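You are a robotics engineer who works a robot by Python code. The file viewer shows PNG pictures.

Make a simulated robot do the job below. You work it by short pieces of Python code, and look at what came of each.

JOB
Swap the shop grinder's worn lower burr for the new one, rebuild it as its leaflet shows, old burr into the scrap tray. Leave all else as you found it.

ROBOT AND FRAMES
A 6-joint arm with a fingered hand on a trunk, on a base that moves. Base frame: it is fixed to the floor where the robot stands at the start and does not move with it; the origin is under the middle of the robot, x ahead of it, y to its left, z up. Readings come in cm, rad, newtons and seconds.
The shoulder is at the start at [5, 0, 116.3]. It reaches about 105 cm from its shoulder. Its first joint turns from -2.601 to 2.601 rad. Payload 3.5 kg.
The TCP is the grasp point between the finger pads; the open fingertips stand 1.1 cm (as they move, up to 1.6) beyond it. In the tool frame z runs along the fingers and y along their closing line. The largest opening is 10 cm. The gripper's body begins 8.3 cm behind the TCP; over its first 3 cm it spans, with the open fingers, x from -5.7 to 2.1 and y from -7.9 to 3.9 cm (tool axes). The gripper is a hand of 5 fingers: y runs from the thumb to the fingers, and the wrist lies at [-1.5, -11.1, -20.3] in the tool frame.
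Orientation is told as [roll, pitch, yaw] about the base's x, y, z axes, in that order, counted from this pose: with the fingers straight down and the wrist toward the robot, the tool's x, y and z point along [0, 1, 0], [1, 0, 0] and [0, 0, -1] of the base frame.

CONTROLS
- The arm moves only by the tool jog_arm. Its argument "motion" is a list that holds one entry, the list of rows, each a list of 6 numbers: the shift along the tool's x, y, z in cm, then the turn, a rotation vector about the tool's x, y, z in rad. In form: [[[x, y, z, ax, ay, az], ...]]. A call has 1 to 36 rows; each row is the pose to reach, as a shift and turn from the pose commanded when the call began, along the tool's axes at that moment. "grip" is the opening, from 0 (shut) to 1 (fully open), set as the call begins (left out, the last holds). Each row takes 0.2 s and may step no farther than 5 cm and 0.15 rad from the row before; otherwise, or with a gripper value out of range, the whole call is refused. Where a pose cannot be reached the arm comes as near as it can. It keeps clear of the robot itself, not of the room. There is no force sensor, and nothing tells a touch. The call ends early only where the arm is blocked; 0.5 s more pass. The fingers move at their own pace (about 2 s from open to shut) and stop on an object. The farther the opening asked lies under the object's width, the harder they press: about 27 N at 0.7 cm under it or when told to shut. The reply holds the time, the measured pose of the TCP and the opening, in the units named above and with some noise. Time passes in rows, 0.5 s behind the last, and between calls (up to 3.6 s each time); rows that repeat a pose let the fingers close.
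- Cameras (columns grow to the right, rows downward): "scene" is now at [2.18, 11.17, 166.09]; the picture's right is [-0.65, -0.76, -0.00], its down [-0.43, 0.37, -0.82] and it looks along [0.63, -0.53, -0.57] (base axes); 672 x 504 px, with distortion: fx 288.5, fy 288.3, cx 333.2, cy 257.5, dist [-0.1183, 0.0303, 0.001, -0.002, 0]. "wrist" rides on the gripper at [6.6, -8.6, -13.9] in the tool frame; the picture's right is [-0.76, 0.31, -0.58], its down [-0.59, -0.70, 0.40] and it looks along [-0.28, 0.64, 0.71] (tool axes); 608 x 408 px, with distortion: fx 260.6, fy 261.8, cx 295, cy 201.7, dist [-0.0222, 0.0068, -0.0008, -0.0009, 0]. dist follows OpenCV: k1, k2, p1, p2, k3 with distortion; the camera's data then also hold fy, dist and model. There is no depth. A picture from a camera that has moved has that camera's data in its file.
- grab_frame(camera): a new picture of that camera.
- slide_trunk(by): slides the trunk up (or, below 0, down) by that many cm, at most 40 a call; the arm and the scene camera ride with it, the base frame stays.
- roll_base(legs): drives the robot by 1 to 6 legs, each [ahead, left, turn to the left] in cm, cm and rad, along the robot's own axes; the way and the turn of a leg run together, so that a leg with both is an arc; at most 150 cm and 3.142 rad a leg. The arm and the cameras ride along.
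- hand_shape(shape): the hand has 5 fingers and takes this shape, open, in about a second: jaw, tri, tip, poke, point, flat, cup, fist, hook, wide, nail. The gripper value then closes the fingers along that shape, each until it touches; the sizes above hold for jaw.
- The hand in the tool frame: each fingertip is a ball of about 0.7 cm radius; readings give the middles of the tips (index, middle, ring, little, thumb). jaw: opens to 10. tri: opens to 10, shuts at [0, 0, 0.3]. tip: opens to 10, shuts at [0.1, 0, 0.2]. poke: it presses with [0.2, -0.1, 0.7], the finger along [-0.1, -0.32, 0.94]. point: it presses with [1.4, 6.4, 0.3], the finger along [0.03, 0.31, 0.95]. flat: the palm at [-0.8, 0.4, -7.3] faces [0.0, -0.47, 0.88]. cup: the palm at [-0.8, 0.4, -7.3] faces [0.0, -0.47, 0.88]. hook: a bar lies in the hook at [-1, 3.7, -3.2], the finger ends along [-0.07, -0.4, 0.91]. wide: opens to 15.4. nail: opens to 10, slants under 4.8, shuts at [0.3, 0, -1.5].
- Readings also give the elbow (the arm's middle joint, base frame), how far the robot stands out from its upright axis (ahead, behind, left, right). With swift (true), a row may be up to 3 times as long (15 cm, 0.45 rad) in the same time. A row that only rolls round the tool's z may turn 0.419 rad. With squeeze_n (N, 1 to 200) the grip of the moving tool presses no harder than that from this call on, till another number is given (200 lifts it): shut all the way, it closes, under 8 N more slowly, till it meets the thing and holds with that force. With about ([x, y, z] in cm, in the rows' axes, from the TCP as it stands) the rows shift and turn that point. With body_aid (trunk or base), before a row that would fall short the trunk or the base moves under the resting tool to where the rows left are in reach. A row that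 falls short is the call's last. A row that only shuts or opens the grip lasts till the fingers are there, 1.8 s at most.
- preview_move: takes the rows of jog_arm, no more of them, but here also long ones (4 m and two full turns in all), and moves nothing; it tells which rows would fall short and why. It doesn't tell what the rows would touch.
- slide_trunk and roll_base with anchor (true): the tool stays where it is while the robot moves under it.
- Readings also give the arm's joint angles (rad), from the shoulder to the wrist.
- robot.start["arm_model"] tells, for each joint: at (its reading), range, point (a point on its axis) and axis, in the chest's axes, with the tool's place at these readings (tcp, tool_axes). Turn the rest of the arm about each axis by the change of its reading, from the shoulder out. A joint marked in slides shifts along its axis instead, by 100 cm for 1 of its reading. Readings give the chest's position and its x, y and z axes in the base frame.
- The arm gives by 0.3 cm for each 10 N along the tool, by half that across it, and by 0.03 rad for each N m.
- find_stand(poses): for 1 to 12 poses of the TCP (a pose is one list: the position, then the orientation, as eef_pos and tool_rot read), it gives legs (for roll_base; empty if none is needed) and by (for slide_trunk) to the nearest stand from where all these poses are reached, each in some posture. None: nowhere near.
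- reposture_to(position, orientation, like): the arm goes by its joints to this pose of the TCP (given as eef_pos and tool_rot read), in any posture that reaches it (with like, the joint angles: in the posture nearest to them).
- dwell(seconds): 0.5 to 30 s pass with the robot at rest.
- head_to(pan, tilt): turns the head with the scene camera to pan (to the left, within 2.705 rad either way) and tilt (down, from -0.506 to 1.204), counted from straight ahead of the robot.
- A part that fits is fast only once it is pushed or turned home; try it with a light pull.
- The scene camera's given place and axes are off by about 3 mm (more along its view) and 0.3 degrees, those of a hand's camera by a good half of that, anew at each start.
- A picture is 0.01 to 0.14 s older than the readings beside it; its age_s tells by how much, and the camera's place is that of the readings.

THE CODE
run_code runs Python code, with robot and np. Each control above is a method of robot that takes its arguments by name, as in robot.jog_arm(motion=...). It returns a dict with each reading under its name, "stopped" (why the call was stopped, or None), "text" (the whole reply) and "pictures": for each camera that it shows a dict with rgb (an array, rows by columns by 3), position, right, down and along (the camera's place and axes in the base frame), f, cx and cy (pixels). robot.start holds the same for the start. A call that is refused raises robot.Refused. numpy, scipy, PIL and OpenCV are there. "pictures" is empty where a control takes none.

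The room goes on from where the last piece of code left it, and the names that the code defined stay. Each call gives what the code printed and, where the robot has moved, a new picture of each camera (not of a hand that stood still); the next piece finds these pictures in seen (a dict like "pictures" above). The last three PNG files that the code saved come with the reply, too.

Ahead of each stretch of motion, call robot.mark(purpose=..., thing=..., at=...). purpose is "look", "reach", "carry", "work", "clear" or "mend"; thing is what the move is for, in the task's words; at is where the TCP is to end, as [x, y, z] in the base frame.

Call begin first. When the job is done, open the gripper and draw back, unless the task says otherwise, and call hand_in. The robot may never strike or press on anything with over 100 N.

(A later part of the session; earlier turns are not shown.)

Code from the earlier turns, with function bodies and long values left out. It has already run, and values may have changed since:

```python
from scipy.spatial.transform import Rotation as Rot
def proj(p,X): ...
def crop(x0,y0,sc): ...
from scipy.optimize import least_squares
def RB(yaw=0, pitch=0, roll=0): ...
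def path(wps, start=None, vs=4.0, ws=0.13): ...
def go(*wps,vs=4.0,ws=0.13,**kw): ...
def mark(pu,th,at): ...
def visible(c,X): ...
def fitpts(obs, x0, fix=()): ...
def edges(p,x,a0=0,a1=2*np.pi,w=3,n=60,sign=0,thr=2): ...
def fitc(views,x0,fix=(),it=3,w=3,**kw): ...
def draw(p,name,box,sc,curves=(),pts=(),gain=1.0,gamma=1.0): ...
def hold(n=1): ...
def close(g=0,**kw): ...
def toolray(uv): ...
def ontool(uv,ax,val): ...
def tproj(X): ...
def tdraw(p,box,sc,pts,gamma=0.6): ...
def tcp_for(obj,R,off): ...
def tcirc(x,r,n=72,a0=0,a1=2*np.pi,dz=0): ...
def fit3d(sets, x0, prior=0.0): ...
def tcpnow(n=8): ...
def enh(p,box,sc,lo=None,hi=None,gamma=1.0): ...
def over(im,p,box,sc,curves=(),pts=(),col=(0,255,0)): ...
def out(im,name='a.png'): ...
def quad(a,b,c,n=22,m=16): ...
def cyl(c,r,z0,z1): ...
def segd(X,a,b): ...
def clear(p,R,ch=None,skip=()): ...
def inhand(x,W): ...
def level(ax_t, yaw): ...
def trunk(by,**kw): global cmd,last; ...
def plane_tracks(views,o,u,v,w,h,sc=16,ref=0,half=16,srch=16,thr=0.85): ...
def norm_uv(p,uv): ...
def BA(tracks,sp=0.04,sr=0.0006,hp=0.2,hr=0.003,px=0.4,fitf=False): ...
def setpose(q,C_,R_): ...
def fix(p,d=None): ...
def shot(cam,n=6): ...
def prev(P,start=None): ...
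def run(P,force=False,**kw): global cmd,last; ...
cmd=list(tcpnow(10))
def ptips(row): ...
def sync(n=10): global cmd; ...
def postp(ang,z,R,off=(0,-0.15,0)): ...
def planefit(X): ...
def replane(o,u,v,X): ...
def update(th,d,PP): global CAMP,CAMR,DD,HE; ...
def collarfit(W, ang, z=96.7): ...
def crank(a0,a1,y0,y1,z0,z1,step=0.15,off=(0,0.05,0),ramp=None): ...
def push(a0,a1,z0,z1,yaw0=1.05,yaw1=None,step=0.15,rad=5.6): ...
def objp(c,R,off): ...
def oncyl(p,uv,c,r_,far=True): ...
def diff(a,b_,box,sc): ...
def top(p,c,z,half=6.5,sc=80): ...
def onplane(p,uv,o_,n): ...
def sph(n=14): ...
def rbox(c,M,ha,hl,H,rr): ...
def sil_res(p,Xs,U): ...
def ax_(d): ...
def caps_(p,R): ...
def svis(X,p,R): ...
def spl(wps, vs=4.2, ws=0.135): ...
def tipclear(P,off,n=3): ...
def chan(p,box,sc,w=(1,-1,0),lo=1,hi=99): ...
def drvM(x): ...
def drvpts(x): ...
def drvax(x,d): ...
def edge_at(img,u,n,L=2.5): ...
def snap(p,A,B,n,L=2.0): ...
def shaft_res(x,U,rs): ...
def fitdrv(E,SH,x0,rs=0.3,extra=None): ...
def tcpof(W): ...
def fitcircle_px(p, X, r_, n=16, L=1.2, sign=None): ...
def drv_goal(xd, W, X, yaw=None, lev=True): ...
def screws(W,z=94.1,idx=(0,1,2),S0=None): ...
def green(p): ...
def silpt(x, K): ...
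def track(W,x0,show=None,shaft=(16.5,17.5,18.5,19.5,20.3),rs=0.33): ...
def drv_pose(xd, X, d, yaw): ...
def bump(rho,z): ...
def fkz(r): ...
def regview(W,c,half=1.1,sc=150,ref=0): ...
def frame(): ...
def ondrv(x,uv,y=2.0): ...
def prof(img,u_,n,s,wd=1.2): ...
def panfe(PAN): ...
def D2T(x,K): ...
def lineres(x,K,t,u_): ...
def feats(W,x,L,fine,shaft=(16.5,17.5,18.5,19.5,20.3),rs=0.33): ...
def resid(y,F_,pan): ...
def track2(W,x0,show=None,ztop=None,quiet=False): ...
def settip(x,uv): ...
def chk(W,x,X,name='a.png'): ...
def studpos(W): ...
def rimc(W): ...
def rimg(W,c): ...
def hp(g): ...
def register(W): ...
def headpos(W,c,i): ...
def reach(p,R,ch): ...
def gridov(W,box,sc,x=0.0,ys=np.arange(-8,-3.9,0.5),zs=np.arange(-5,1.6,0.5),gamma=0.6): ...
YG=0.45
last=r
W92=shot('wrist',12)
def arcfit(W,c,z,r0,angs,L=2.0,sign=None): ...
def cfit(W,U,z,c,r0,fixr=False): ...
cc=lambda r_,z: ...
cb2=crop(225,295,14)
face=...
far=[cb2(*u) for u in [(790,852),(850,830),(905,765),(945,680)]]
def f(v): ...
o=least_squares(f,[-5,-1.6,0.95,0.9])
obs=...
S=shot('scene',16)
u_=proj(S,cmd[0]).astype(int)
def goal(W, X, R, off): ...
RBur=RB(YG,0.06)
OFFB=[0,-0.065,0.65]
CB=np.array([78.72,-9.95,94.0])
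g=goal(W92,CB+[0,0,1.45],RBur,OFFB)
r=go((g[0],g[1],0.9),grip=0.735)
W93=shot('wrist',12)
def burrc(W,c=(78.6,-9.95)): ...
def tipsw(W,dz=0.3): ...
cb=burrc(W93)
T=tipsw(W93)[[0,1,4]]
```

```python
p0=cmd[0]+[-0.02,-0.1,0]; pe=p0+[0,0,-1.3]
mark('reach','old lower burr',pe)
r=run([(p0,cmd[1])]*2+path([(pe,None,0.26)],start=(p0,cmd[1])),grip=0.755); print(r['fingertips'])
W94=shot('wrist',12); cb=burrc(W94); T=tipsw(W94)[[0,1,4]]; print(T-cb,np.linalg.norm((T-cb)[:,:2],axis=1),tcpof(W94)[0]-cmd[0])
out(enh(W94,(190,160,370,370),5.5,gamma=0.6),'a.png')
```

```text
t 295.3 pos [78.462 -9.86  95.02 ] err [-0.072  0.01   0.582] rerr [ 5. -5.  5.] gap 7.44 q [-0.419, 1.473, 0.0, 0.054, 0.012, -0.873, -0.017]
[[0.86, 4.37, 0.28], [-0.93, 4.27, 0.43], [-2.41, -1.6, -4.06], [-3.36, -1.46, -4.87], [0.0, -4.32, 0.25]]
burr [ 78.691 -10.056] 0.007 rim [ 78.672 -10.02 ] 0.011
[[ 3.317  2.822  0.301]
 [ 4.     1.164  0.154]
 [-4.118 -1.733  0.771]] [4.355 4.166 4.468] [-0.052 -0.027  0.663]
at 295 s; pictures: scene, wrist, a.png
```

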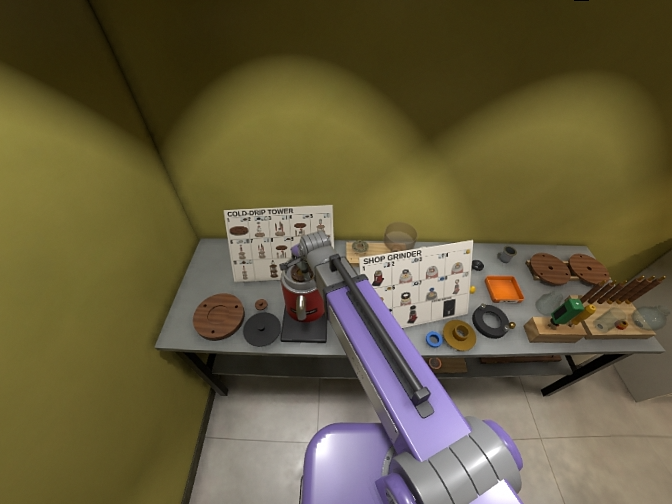

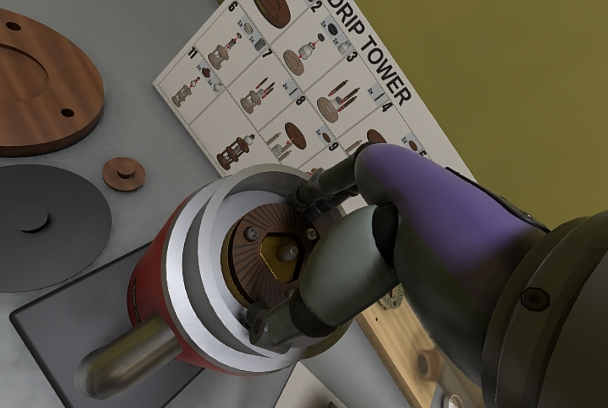

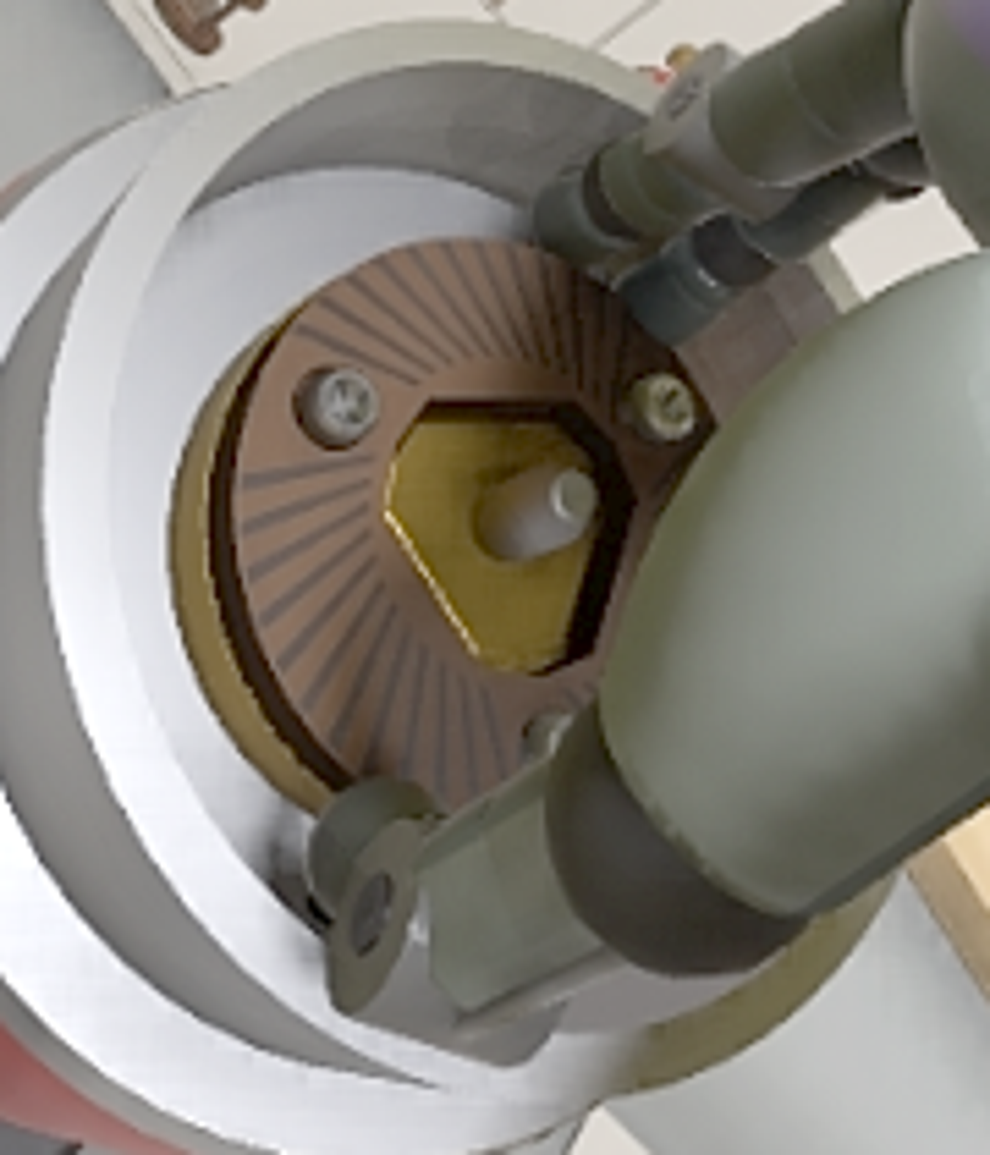

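```python
b1=(278,178,328,228); b2=(232,295,292,360)
out(np.vstack([np.hstack([enh(w,b1,9,gamma=0.55) for w in (W92,W93,W94)]),np.hstack([enh(w,b2,7.5,gamma=0.55) for w in (W92,W93,W94)])]),'a.png')
print(last['text'])
```

```text
t: 295.3
eef_pos: [72.43, -31.74, 95.02]
tool_rot: [0.001, 0.048, 0.165]
finger_gap: 7.44
shape: tri
fingertips: [[0.86, 4.37, 0.28], [-0.93, 4.27, 0.43], [-2.41, -1.6, -4.06], [-3.36, -1.46, -4.87], [0.0, -4.32, 0.25]]
joint angles: [-0.419, 1.473, 0.0, 0.054, 0.012, -0.873, -0.017]
elbow: [52.73, -36.23, 116.95]
joints allow a turn about the tool's z of: [2.269, -2.269]
trunk travel left (down, up): [-70.8, 0.2]
robot x, y, heading: [5.0, -41.61, -0.276]
stands out: [69.1, 32.2, 31.3, 31.0]
chest position: [5.27, -41.39, 120.9]
chest axes: [[0.9641, -0.2657, 0.0003], [0.2657, 0.9641, -0.0008], [-0.0001, 0.0009, 1.0]]
head pan, tilt: [0.0, 0.852]
at 295 s; pictures: a.png
```

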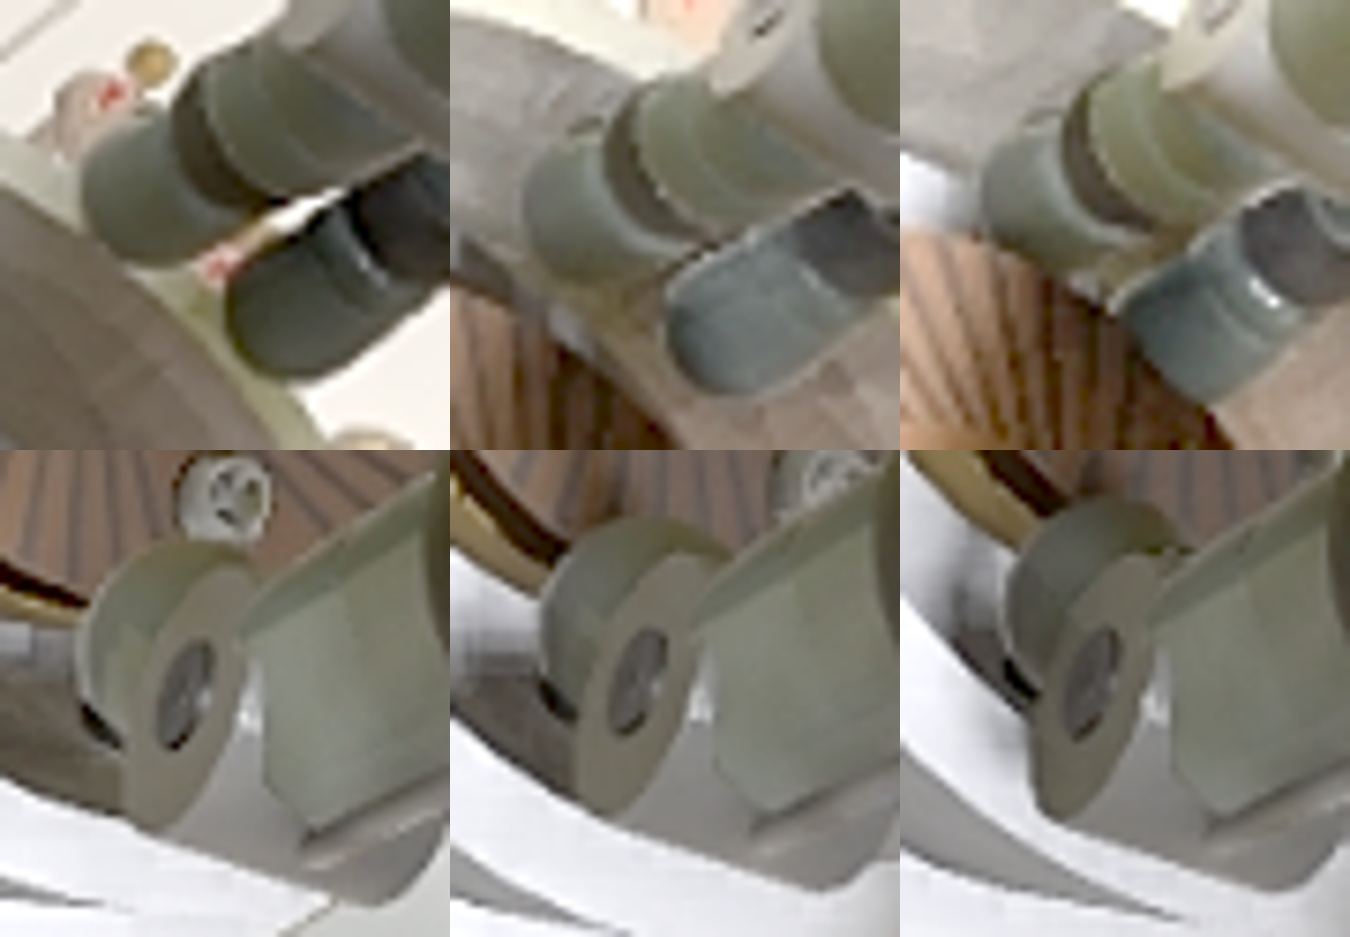

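```python
ey=np.array([np.cos(YG),np.sin(YG),0]); p0=cmd[0].copy(); p1=p0+0.3*ey+[0,-0.1,0.85]; pe=p1+[0,0,-0.85]
mark('reach','old lower burr',pe)
r=run([(p0+[0,0,0.85],cmd[1]),(p1,cmd[1]),(p1,cmd[1])]+path([(pe,None,0.22)],start=(p1,cmd[1])),grip=0.79); print(r['fingertips'])
W95=shot('wrist',12); cb=burrc(W95); T=tipsw(W95)[[0,1,4]]; print(T-cb,np.linalg.norm((T-cb)[:,:2],axis=1),tcpof(W95)[0]-cmd[0])
out(enh(W95,(190,160,370,370),5.5,gamma=0.6),'a.png')
out(np.vstack([np.hstack([enh(w,b1,9,gamma=0.55) for w in (W92,W94,W95)]),np.hstack([enh(w,b2,7.5,gamma=0.55) for w in (W92,W94,W95)])]),'b.png')
```

```text
t 297.3 pos [78.551 -9.949 95.37 ] err [-0.253 -0.109  0.932] rerr [ 13. -20.   5.] gap 8.01 q [-0.415, 1.477, 0.0, 0.054, 0.012, -0.864, -0.024]
[[0.84, 4.52, 0.3], [-0.96, 4.36, 0.36], [-2.41, -1.6, -4.06], [-3.36, -1.46, -4.87], [-0.03, -4.69, 0.35]]
burr [ 78.626 -10.006] 0.012 rim [78.656 -9.958] 0.004
[[ 3.618  2.804  0.845]
 [ 4.262  1.115  0.794]
 [-4.275 -2.013  1.123]] [4.578 4.405 4.725] [-0.233 -0.087  1.169]
at 297 s; pictures: scene, wrist, a.png, b.png
```

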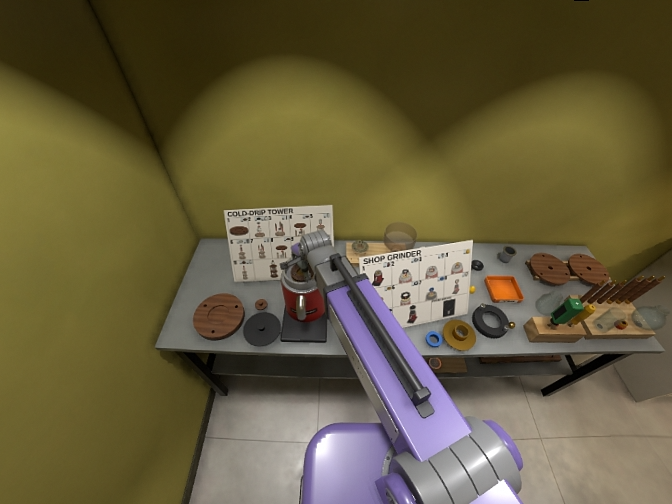

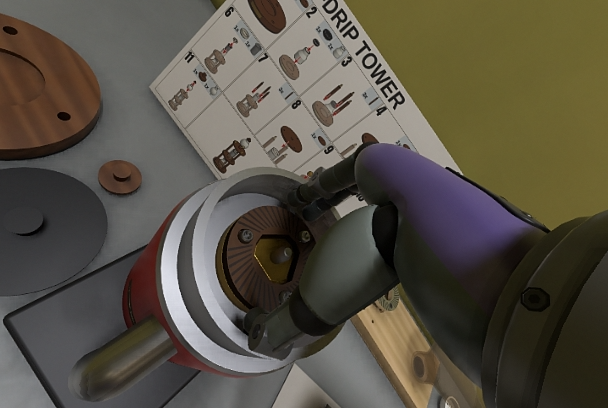

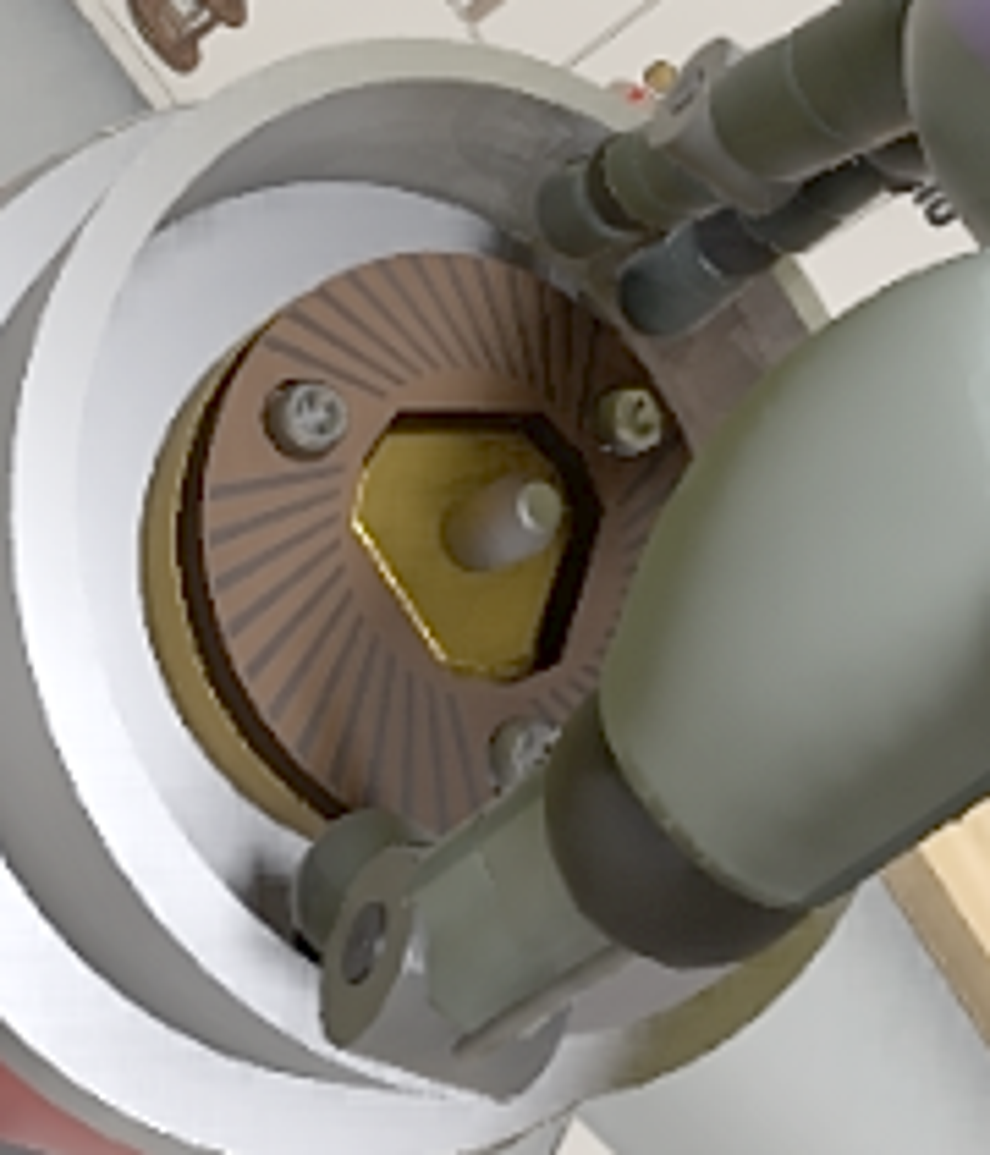

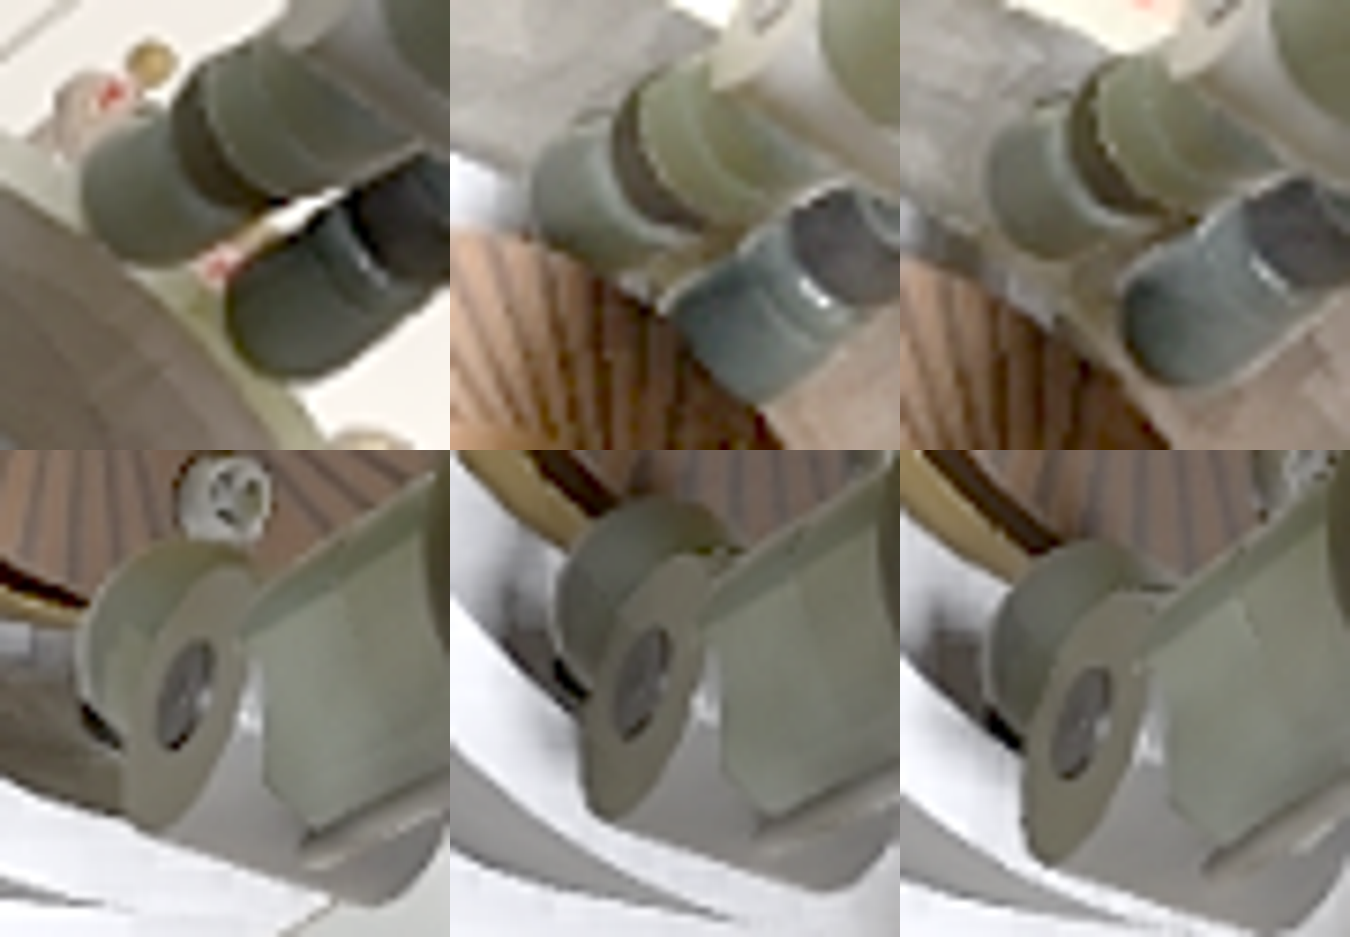

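```python
RBur=RB(YG,0.09); pe=cmd[0]+[0,0,3.3]
mark('mend','old lower burr',pe)
r=go((cmd[0]+[-0.1,0,1.5],None),(pe,RBur))
r=robot.hand_shape(shape='tip'); last=r; print(r['fingertips'],r['finger_gap'])
r=run(hold(3)+path([(cmd[0]+[0,0,-0.8],None,0.4)]),grip=0.765); print(r['fingertips'])
W96=shot('wrist',12); cb=burrc(W96); T=tipsw(W96)[[0,1,4]]; print(T-cb,np.linalg.norm((T-cb)[:,:2],axis=1),tcpof(W96)[0]-cmd[0])
out(tdraw(W96,(190,160,370,370),5.5,[np.array(t)+[0,0,0.3] for t in np.array(last['fingertips'])[[0,4]]]),'a.png')
```

```text
t 298.4 pos [78.938 -9.813 97.99 ] err [0.134 0.027 0.252] rerr [ 0. -3.  1.] gap 7.66 q [-0.415, 1.536, 0.0, 0.063, 0.012, -0.977, -0.023]
[[0.18, 5.46, 0.05], [-0.96, -0.85, -2.69], [-2.28, -1.66, -4.02], [-3.3, -1.62, -4.89], [0.04, -5.8, 0.28]] 9.93
t 302.1 pos [78.817 -9.932 96.99 ] err [ 0.013 -0.092  0.052] rerr [ 0. -3.  1.] gap 7.68 q [-0.414, 1.52, 0.0, 0.063, 0.014, -0.962, -0.024]
[[-0.04, 4.48, 0.19], [-0.93, -1.07, -3.25], [-2.28, -1.66, -4.02], [-3.29, -1.6, -4.82], [-0.06, -4.57, 0.34]]
burr [78.59  -9.983] 0.011 rim [78.586 -9.949] 0.006
[[ 4.276  1.937  2.321]
 [-0.018 -1.149  6.254]
 [-3.832 -2.026  3.002]] [4.695 1.149 4.335] [ 0.074 -0.102  0.283]
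at 302 s; pictures: scene, wrist, a.png
```

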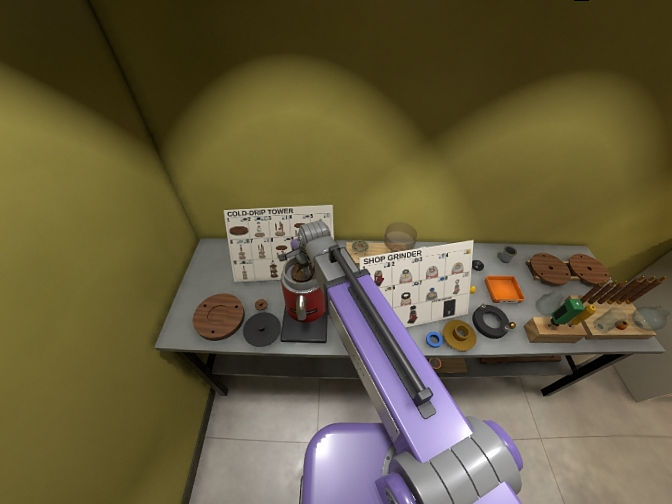

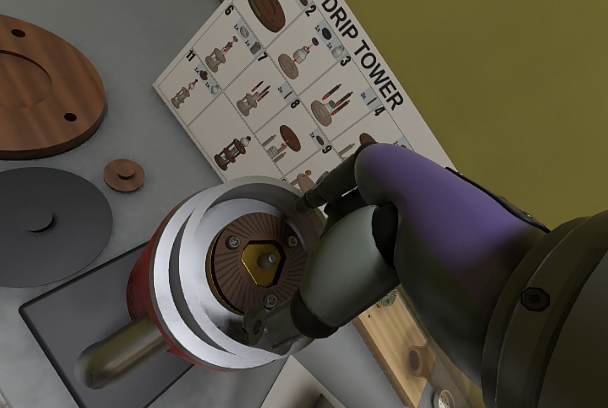

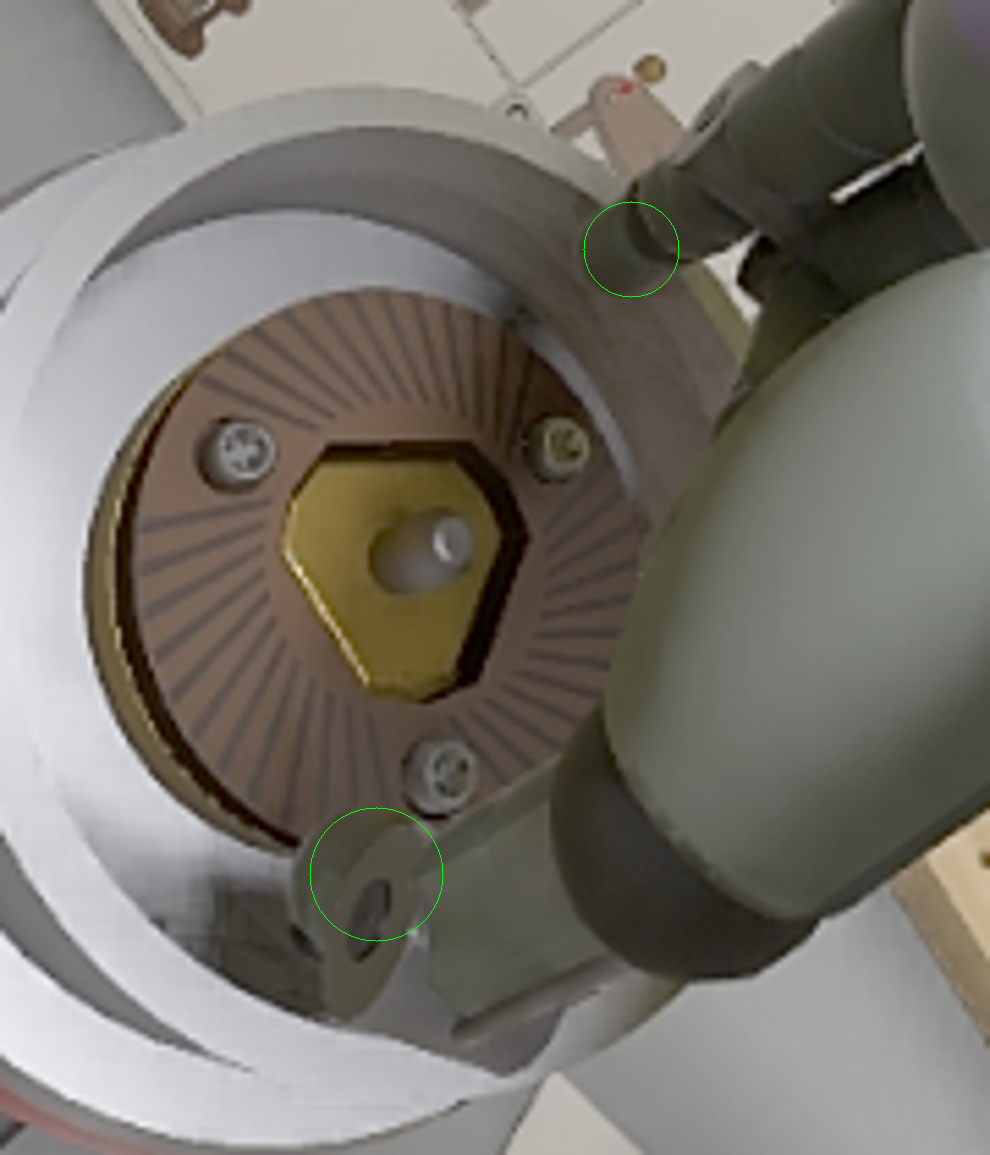

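```python
exx=np.array([-np.sin(YG),np.cos(YG),0])
pe=cmd[0]-0.08*ey+0.18*exx+[0,0,-1.85]
mark('reach','old lower burr',pe)
r=go((pe+[0,0,0.9],None),(pe,None,0.45)); print(r['fingertips'])
def rep(W):
    cb=burrc(W); T=tipsw(W)[[0,4]]-cb; print('y',T@ey,'x',T@exx,'z',T[:,2],'pt-cmd',tcpof(W)[0]-cmd[0]); return cb
W97=shot('wrist',12); cb=rep(W97)
out(enh(W97,(190,160,370,370),5.5,gamma=0.6),'a.png')
```

```text
t 303.0 pos [78.762 -9.709 95.02 ] err [ 0.108  0.004 -0.068] rerr [ 0. -3.  1.] gap 7.68 q [-0.419, 1.485, 0.0, 0.065, 0.01, -0.927, -0.019]
[[-0.04, 4.48, 0.19], [-0.93, -1.07, -3.25], [-2.28, -1.66, -4.02], [-3.29, -1.6, -4.82], [-0.06, -4.57, 0.34]]
burr [ 78.581 -10.093] 0.014 rim [ 78.585 -10.058] 0.003
y [ 4.65  -4.378] x [0.227 0.177] z [0.332 0.984] pt-cmd [ 0.025 -0.052  0.129]
at 303 s; pictures: scene, wrist, a.png
```

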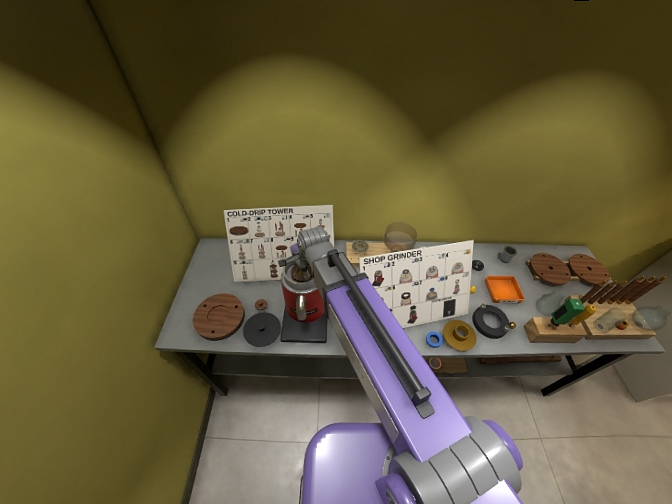

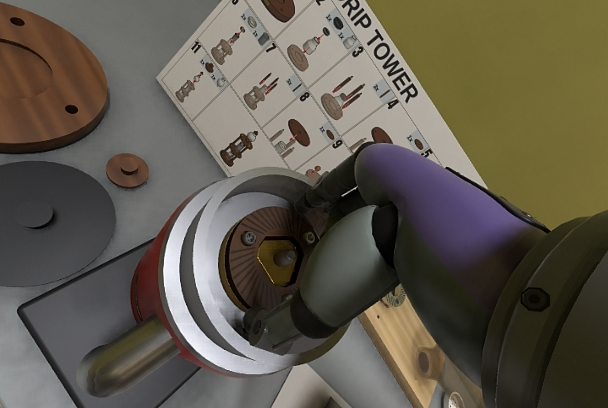

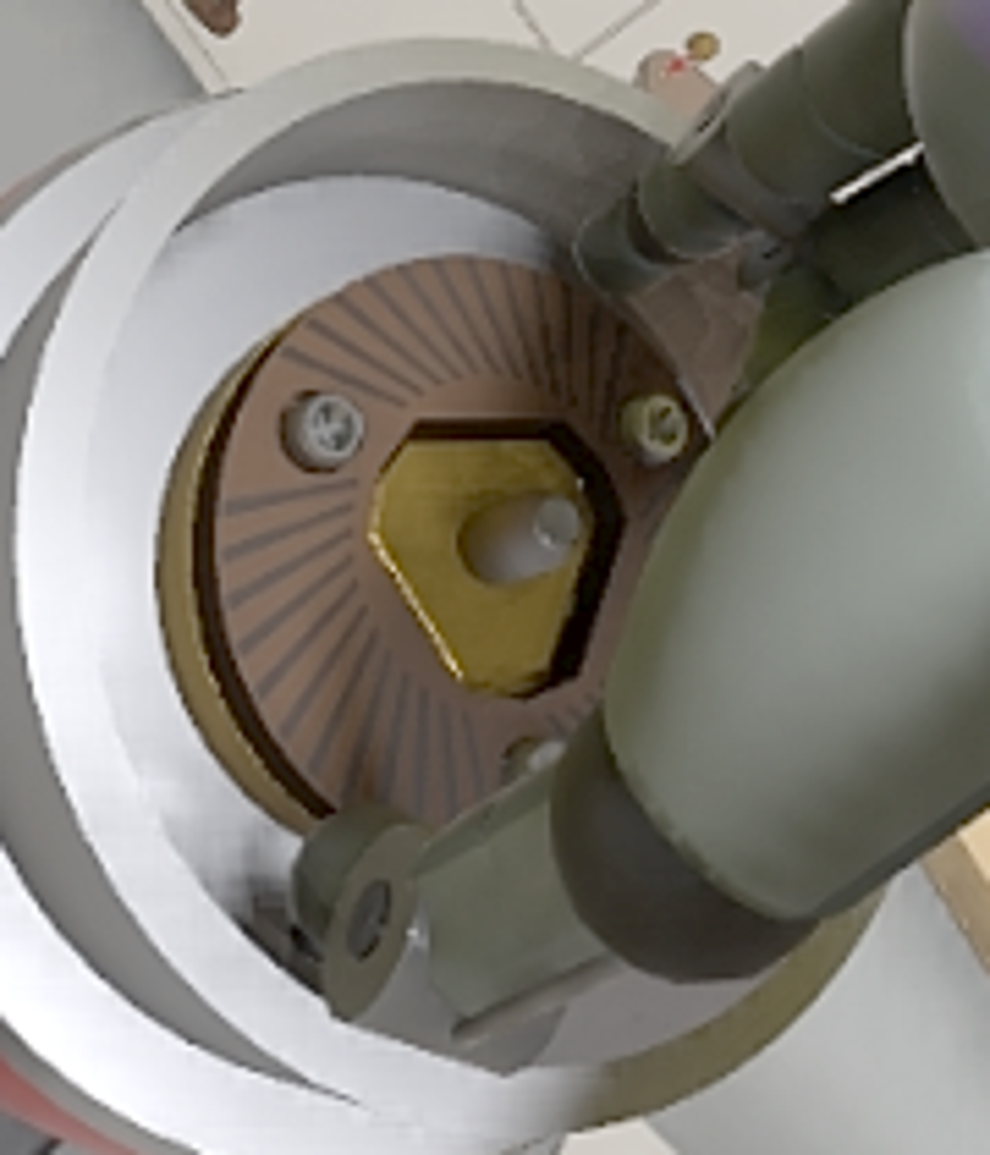

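```python
pe=cmd[0]-0.03*ey-0.12*exx+[0,0,-0.65]
r=go((pe,None,0.22)); print(r['fingertips'])
W98=shot('wrist',12); cb=rep(W98)
out(enh(W98,(190,160,370,370),5.5,gamma=0.6),'a.png')
out(np.vstack([np.hstack([enh(w,b1,9,gamma=0.55) for w in (W96,W97,W98)]),np.hstack([enh(w,b2,7.5,gamma=0.55) for w in (W94,W97,W98)])]),'b.png')
```

```text
t 304.2 pos [78.71  -9.745 94.46 ] err [0.031 0.088 0.022] rerr [ 0. -3.  1.] gap 7.73 q [-0.417, 1.473, 0.0, 0.065, 0.012, -0.915, -0.021]
[[-0.04, 4.48, 0.19], [-0.93, -1.07, -3.25], [-2.28, -1.66, -4.02], [-3.29, -1.6, -4.82], [-0.06, -4.57, 0.34]]
burr [ 78.669 -10.059] 0.007 rim [ 78.682 -10.022] 0.004
y [ 4.561 -4.465] x [0.121 0.079] z [-0.259  0.415] pt-cmd [ 0.055 -0.027  0.199]
at 304 s; pictures: scene, wrist, a.png, b.png
```

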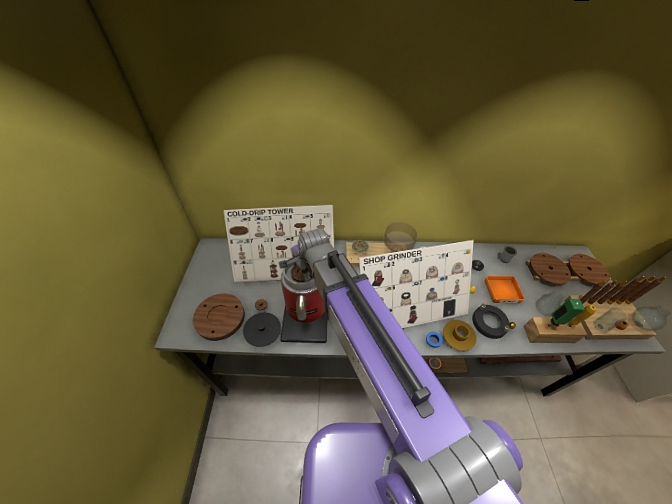

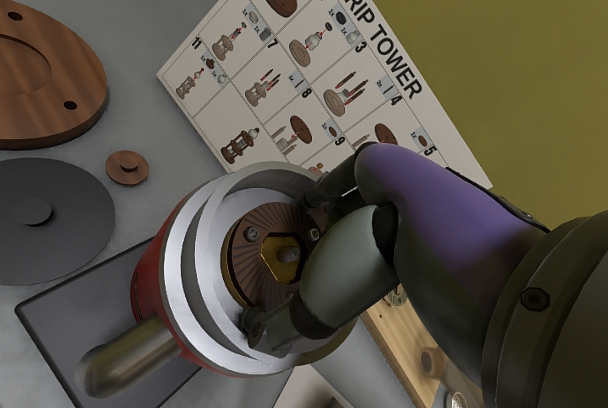

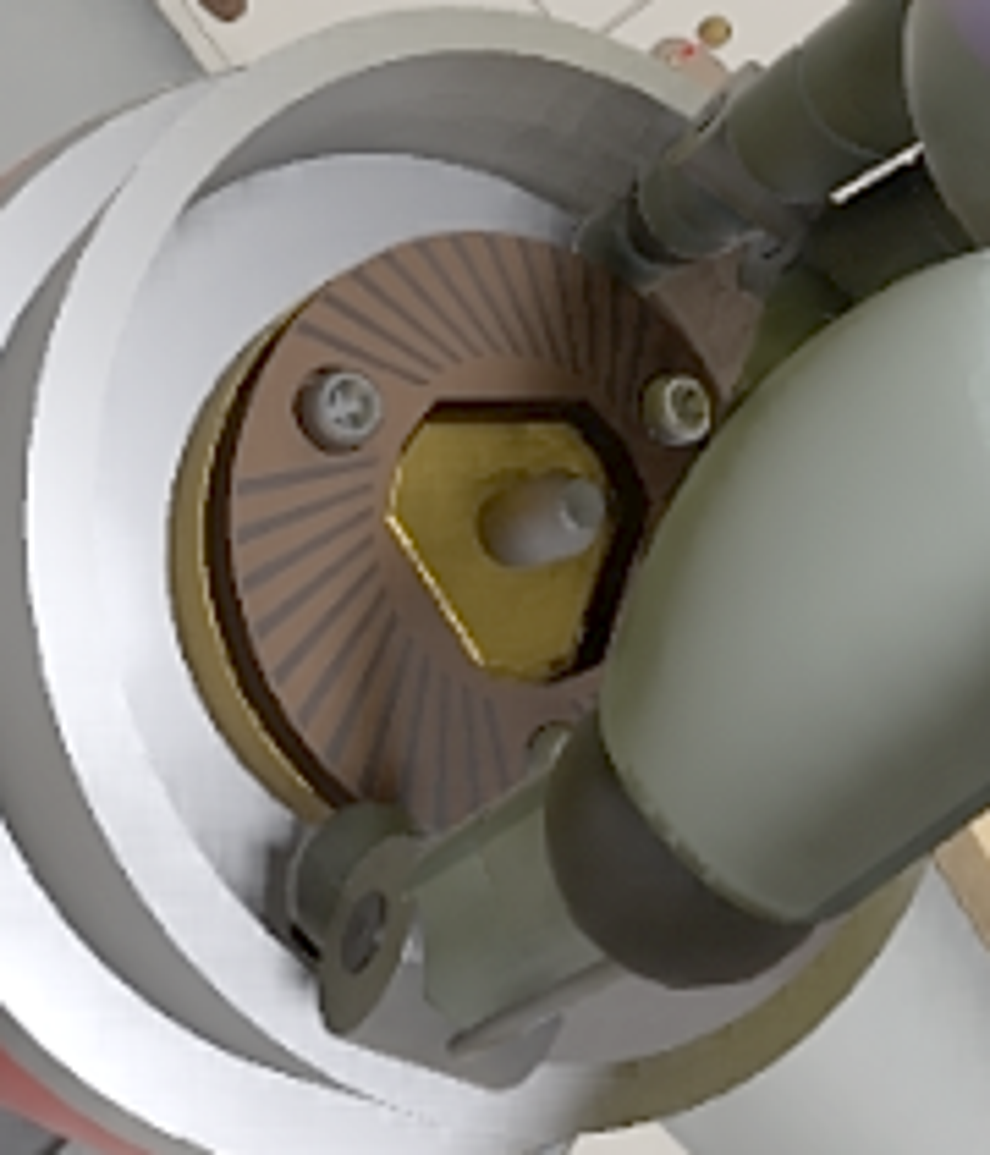

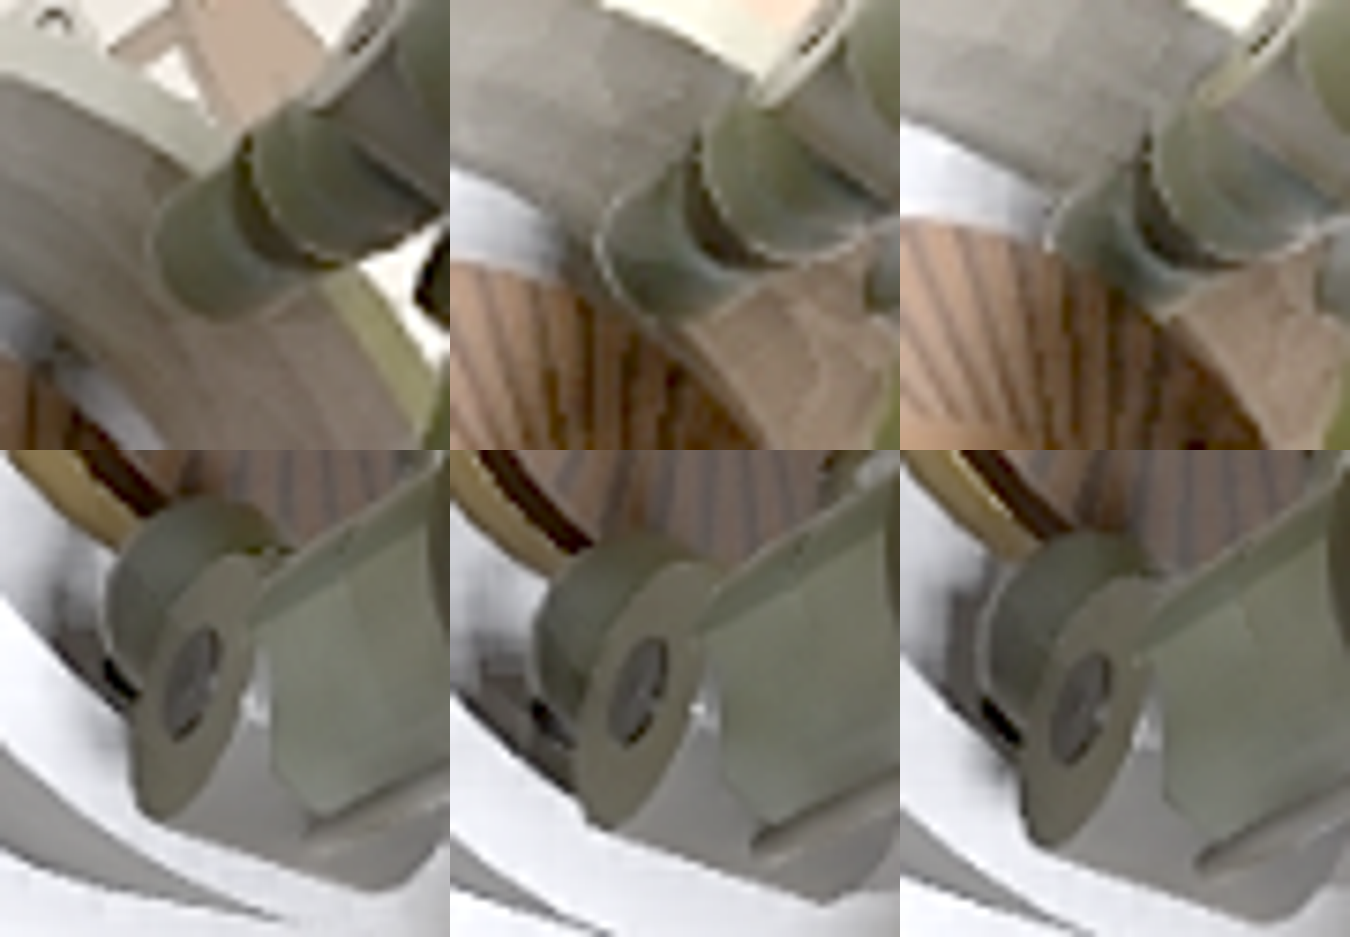

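```python
mark('reach','old lower burr',cmd[0])
r=close(0.55,squeeze_n=8)
W99=shot('wrist',6); cb=rep(W99)
pe=cmd[0]+[0,0,1.3]; mark('carry','old lower burr',pe)
r=go((pe,None,0.33)); print(r['fingertips'])
W100=shot('wrist',12)
out(np.hstack([enh(w,(205,175,335,345),5.4,gamma=0.6) for w in (W99,W100)]),'a.png')
```

```text
t 305.6 pos [78.709 -9.672 94.49 ] err [0.03  0.161 0.052] rerr [ 1. -5.  1.] gap 6.29 q [-0.417, 1.473, 0.0, 0.065, 0.012, -0.913, -0.021]
tips [[-0.02, 3.8, 0.32], [-0.8, -1.48, -4.0], [-2.3, -1.92, -4.79], [-3.07, -1.79, -5.69], [-0.06, -4.57, 0.34]]
burr [ 78.717 -10.118] 0.006 rim [ 78.611 -10.107] 0.005
y [ 3.985 -4.355] x [0.144 0.081] z [-0.389  0.328] pt-cmd [ 0.2   -0.036  0.126]
t 306.9 pos [79.019 -9.768 95.7  ] err [ 0.34   0.065 -0.038] rerr [ 1. -5.  1.] gap 5.56 q [-0.415, 1.497, 0.0, 0.065, 0.012, -0.935, -0.021]
[[0.08, 3.61, 0.42], [-0.75, -1.49, -4.86], [-2.21, -1.91, -5.51], [-3.21, -1.75, -6.3], [-0.04, -3.31, 0.24]]
at 307 s; pictures: scene, wrist, a.png
```

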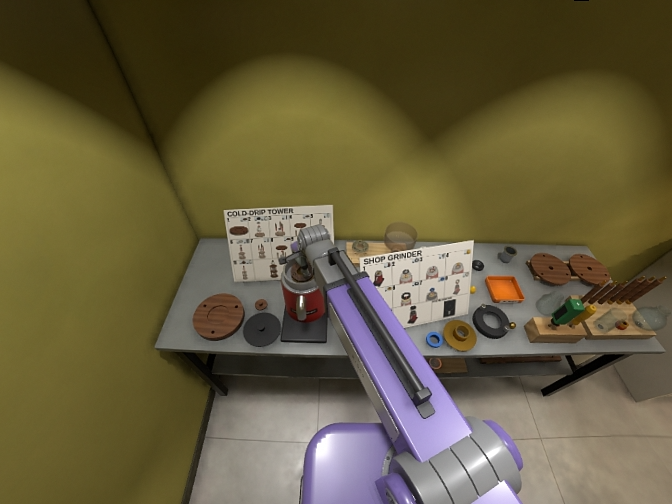

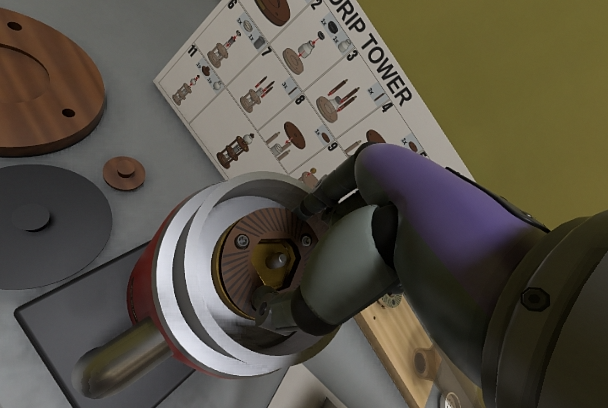

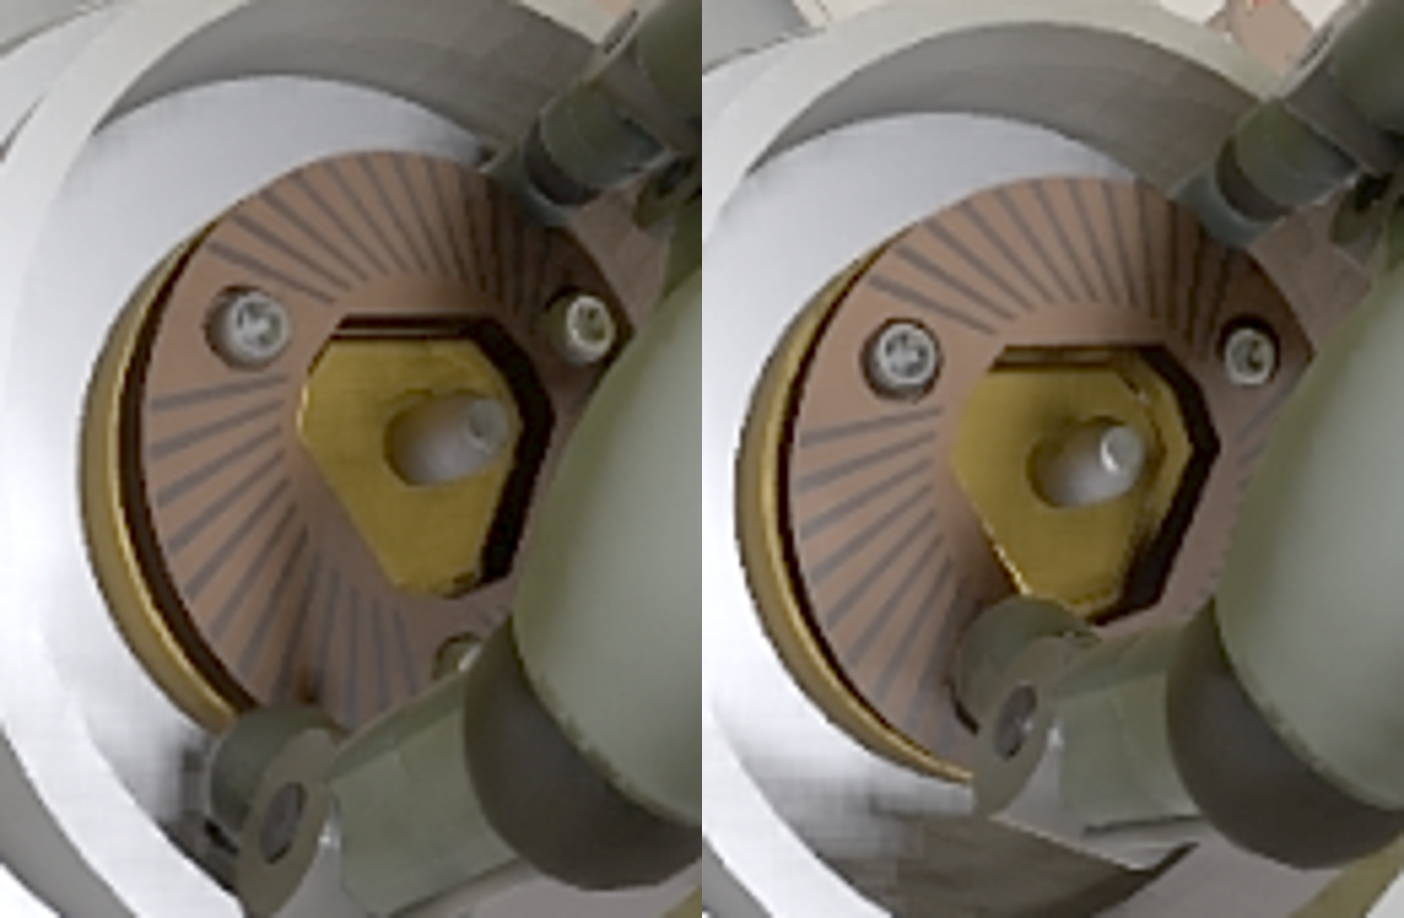

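```python
W=W100
bx=(215,200,325,330); out(enh(W,bx,9,gamma=0.6),'a.png')
U=arcfit(W,[78.6,-10],95.5,5.63,np.radians(np.r_[60:115:5]),3,1); print(cfit(W,U,95.5,[78.6,-10],5.64,True), tcpof(W))
```

```text
(array([ 78.713, -10.024,   5.64 ]), np.float64(0.005)) (array([79.119, -9.795, 95.872]), array([[-0.437,  0.896, -0.078],
       [ 0.9  ,  0.435, -0.038],
       [-0.   , -0.087, -0.996]]))
at 307 s; pictures: a.png
```

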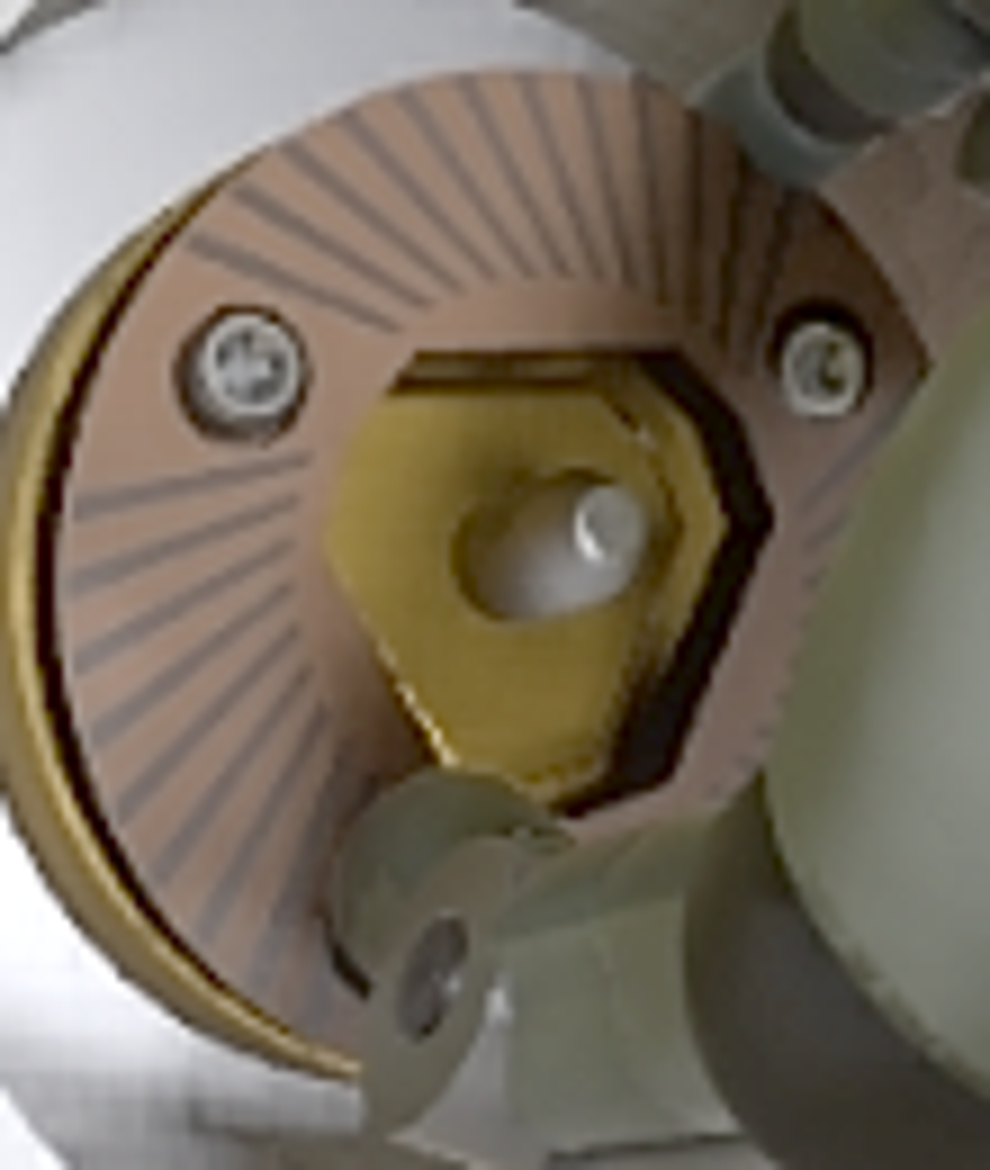

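```python
c9=crop(215,200,9)
U0=[c9(*u) for u in [(530,66),(400,88),(270,150),(200,215),(125,310),(72,440),(57,540),(64,650),(97,770),(152,880),(230,975),(320,1035),(630,78),(860,245),(915,345)]]
cen=np.array(c9(500,560)); U=[edge_at(W100['rgb'],u,(np.array(u)-cen)/np.linalg.norm(np.array(u)-cen),1.0)[0] for u in U0]
x,e=fit3d([(W100,U,3.81,0)],[78.7,-10,94.4,0.04,-0.09]); print(x,e)
C=tcirc(x,3.81,9); print(C[:,2]); M_=Rot.from_rotvec([x[3],x[4],0]).as_matrix(); print('slope along ey',(M_@ey)[2],'along ex',(M_@exx)[2],'centre offset',(x[:2]-[78.713,-10.024])@ey[:2],(x[:2]-[78.713,-10.024])@exx[:2])
print(tipsw(W100)[[0,4]]-[78.713,-10.024,94])
cb=burrc(W92)
Ua=arcfit(W92,cb,94,3.8,np.radians(np.r_[10:112:8]),2.5,1)+arcfit(W92,cb,94,3.78,np.radians(np.r_[130:200:8]),2.2,-1); print(fit3d([(W92,Ua,3.81,0)],[78.7,-10,94.0,0,0]))
```

```text
[ 78.603 -10.121  94.591   0.061  -0.153] 0.29
[95.172 95.166 94.823 94.344 94.009 94.015 94.358 94.837 95.172]
slope along ey 0.1639583719562656 along ex -0.011394593576435586 centre offset -0.1412249334771997 -0.03896070913144448
[[ 3.55   1.844  0.841]
 [-2.585 -1.267  1.622]]
burr [78.755 -9.952] 0.01 rim [78.717 -9.922] 0.004
(array([78.547, -9.981, 94.436, -0.022,  0.031]), 0.66)
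at 307 s; pictures: none, as the robot has not moved
```

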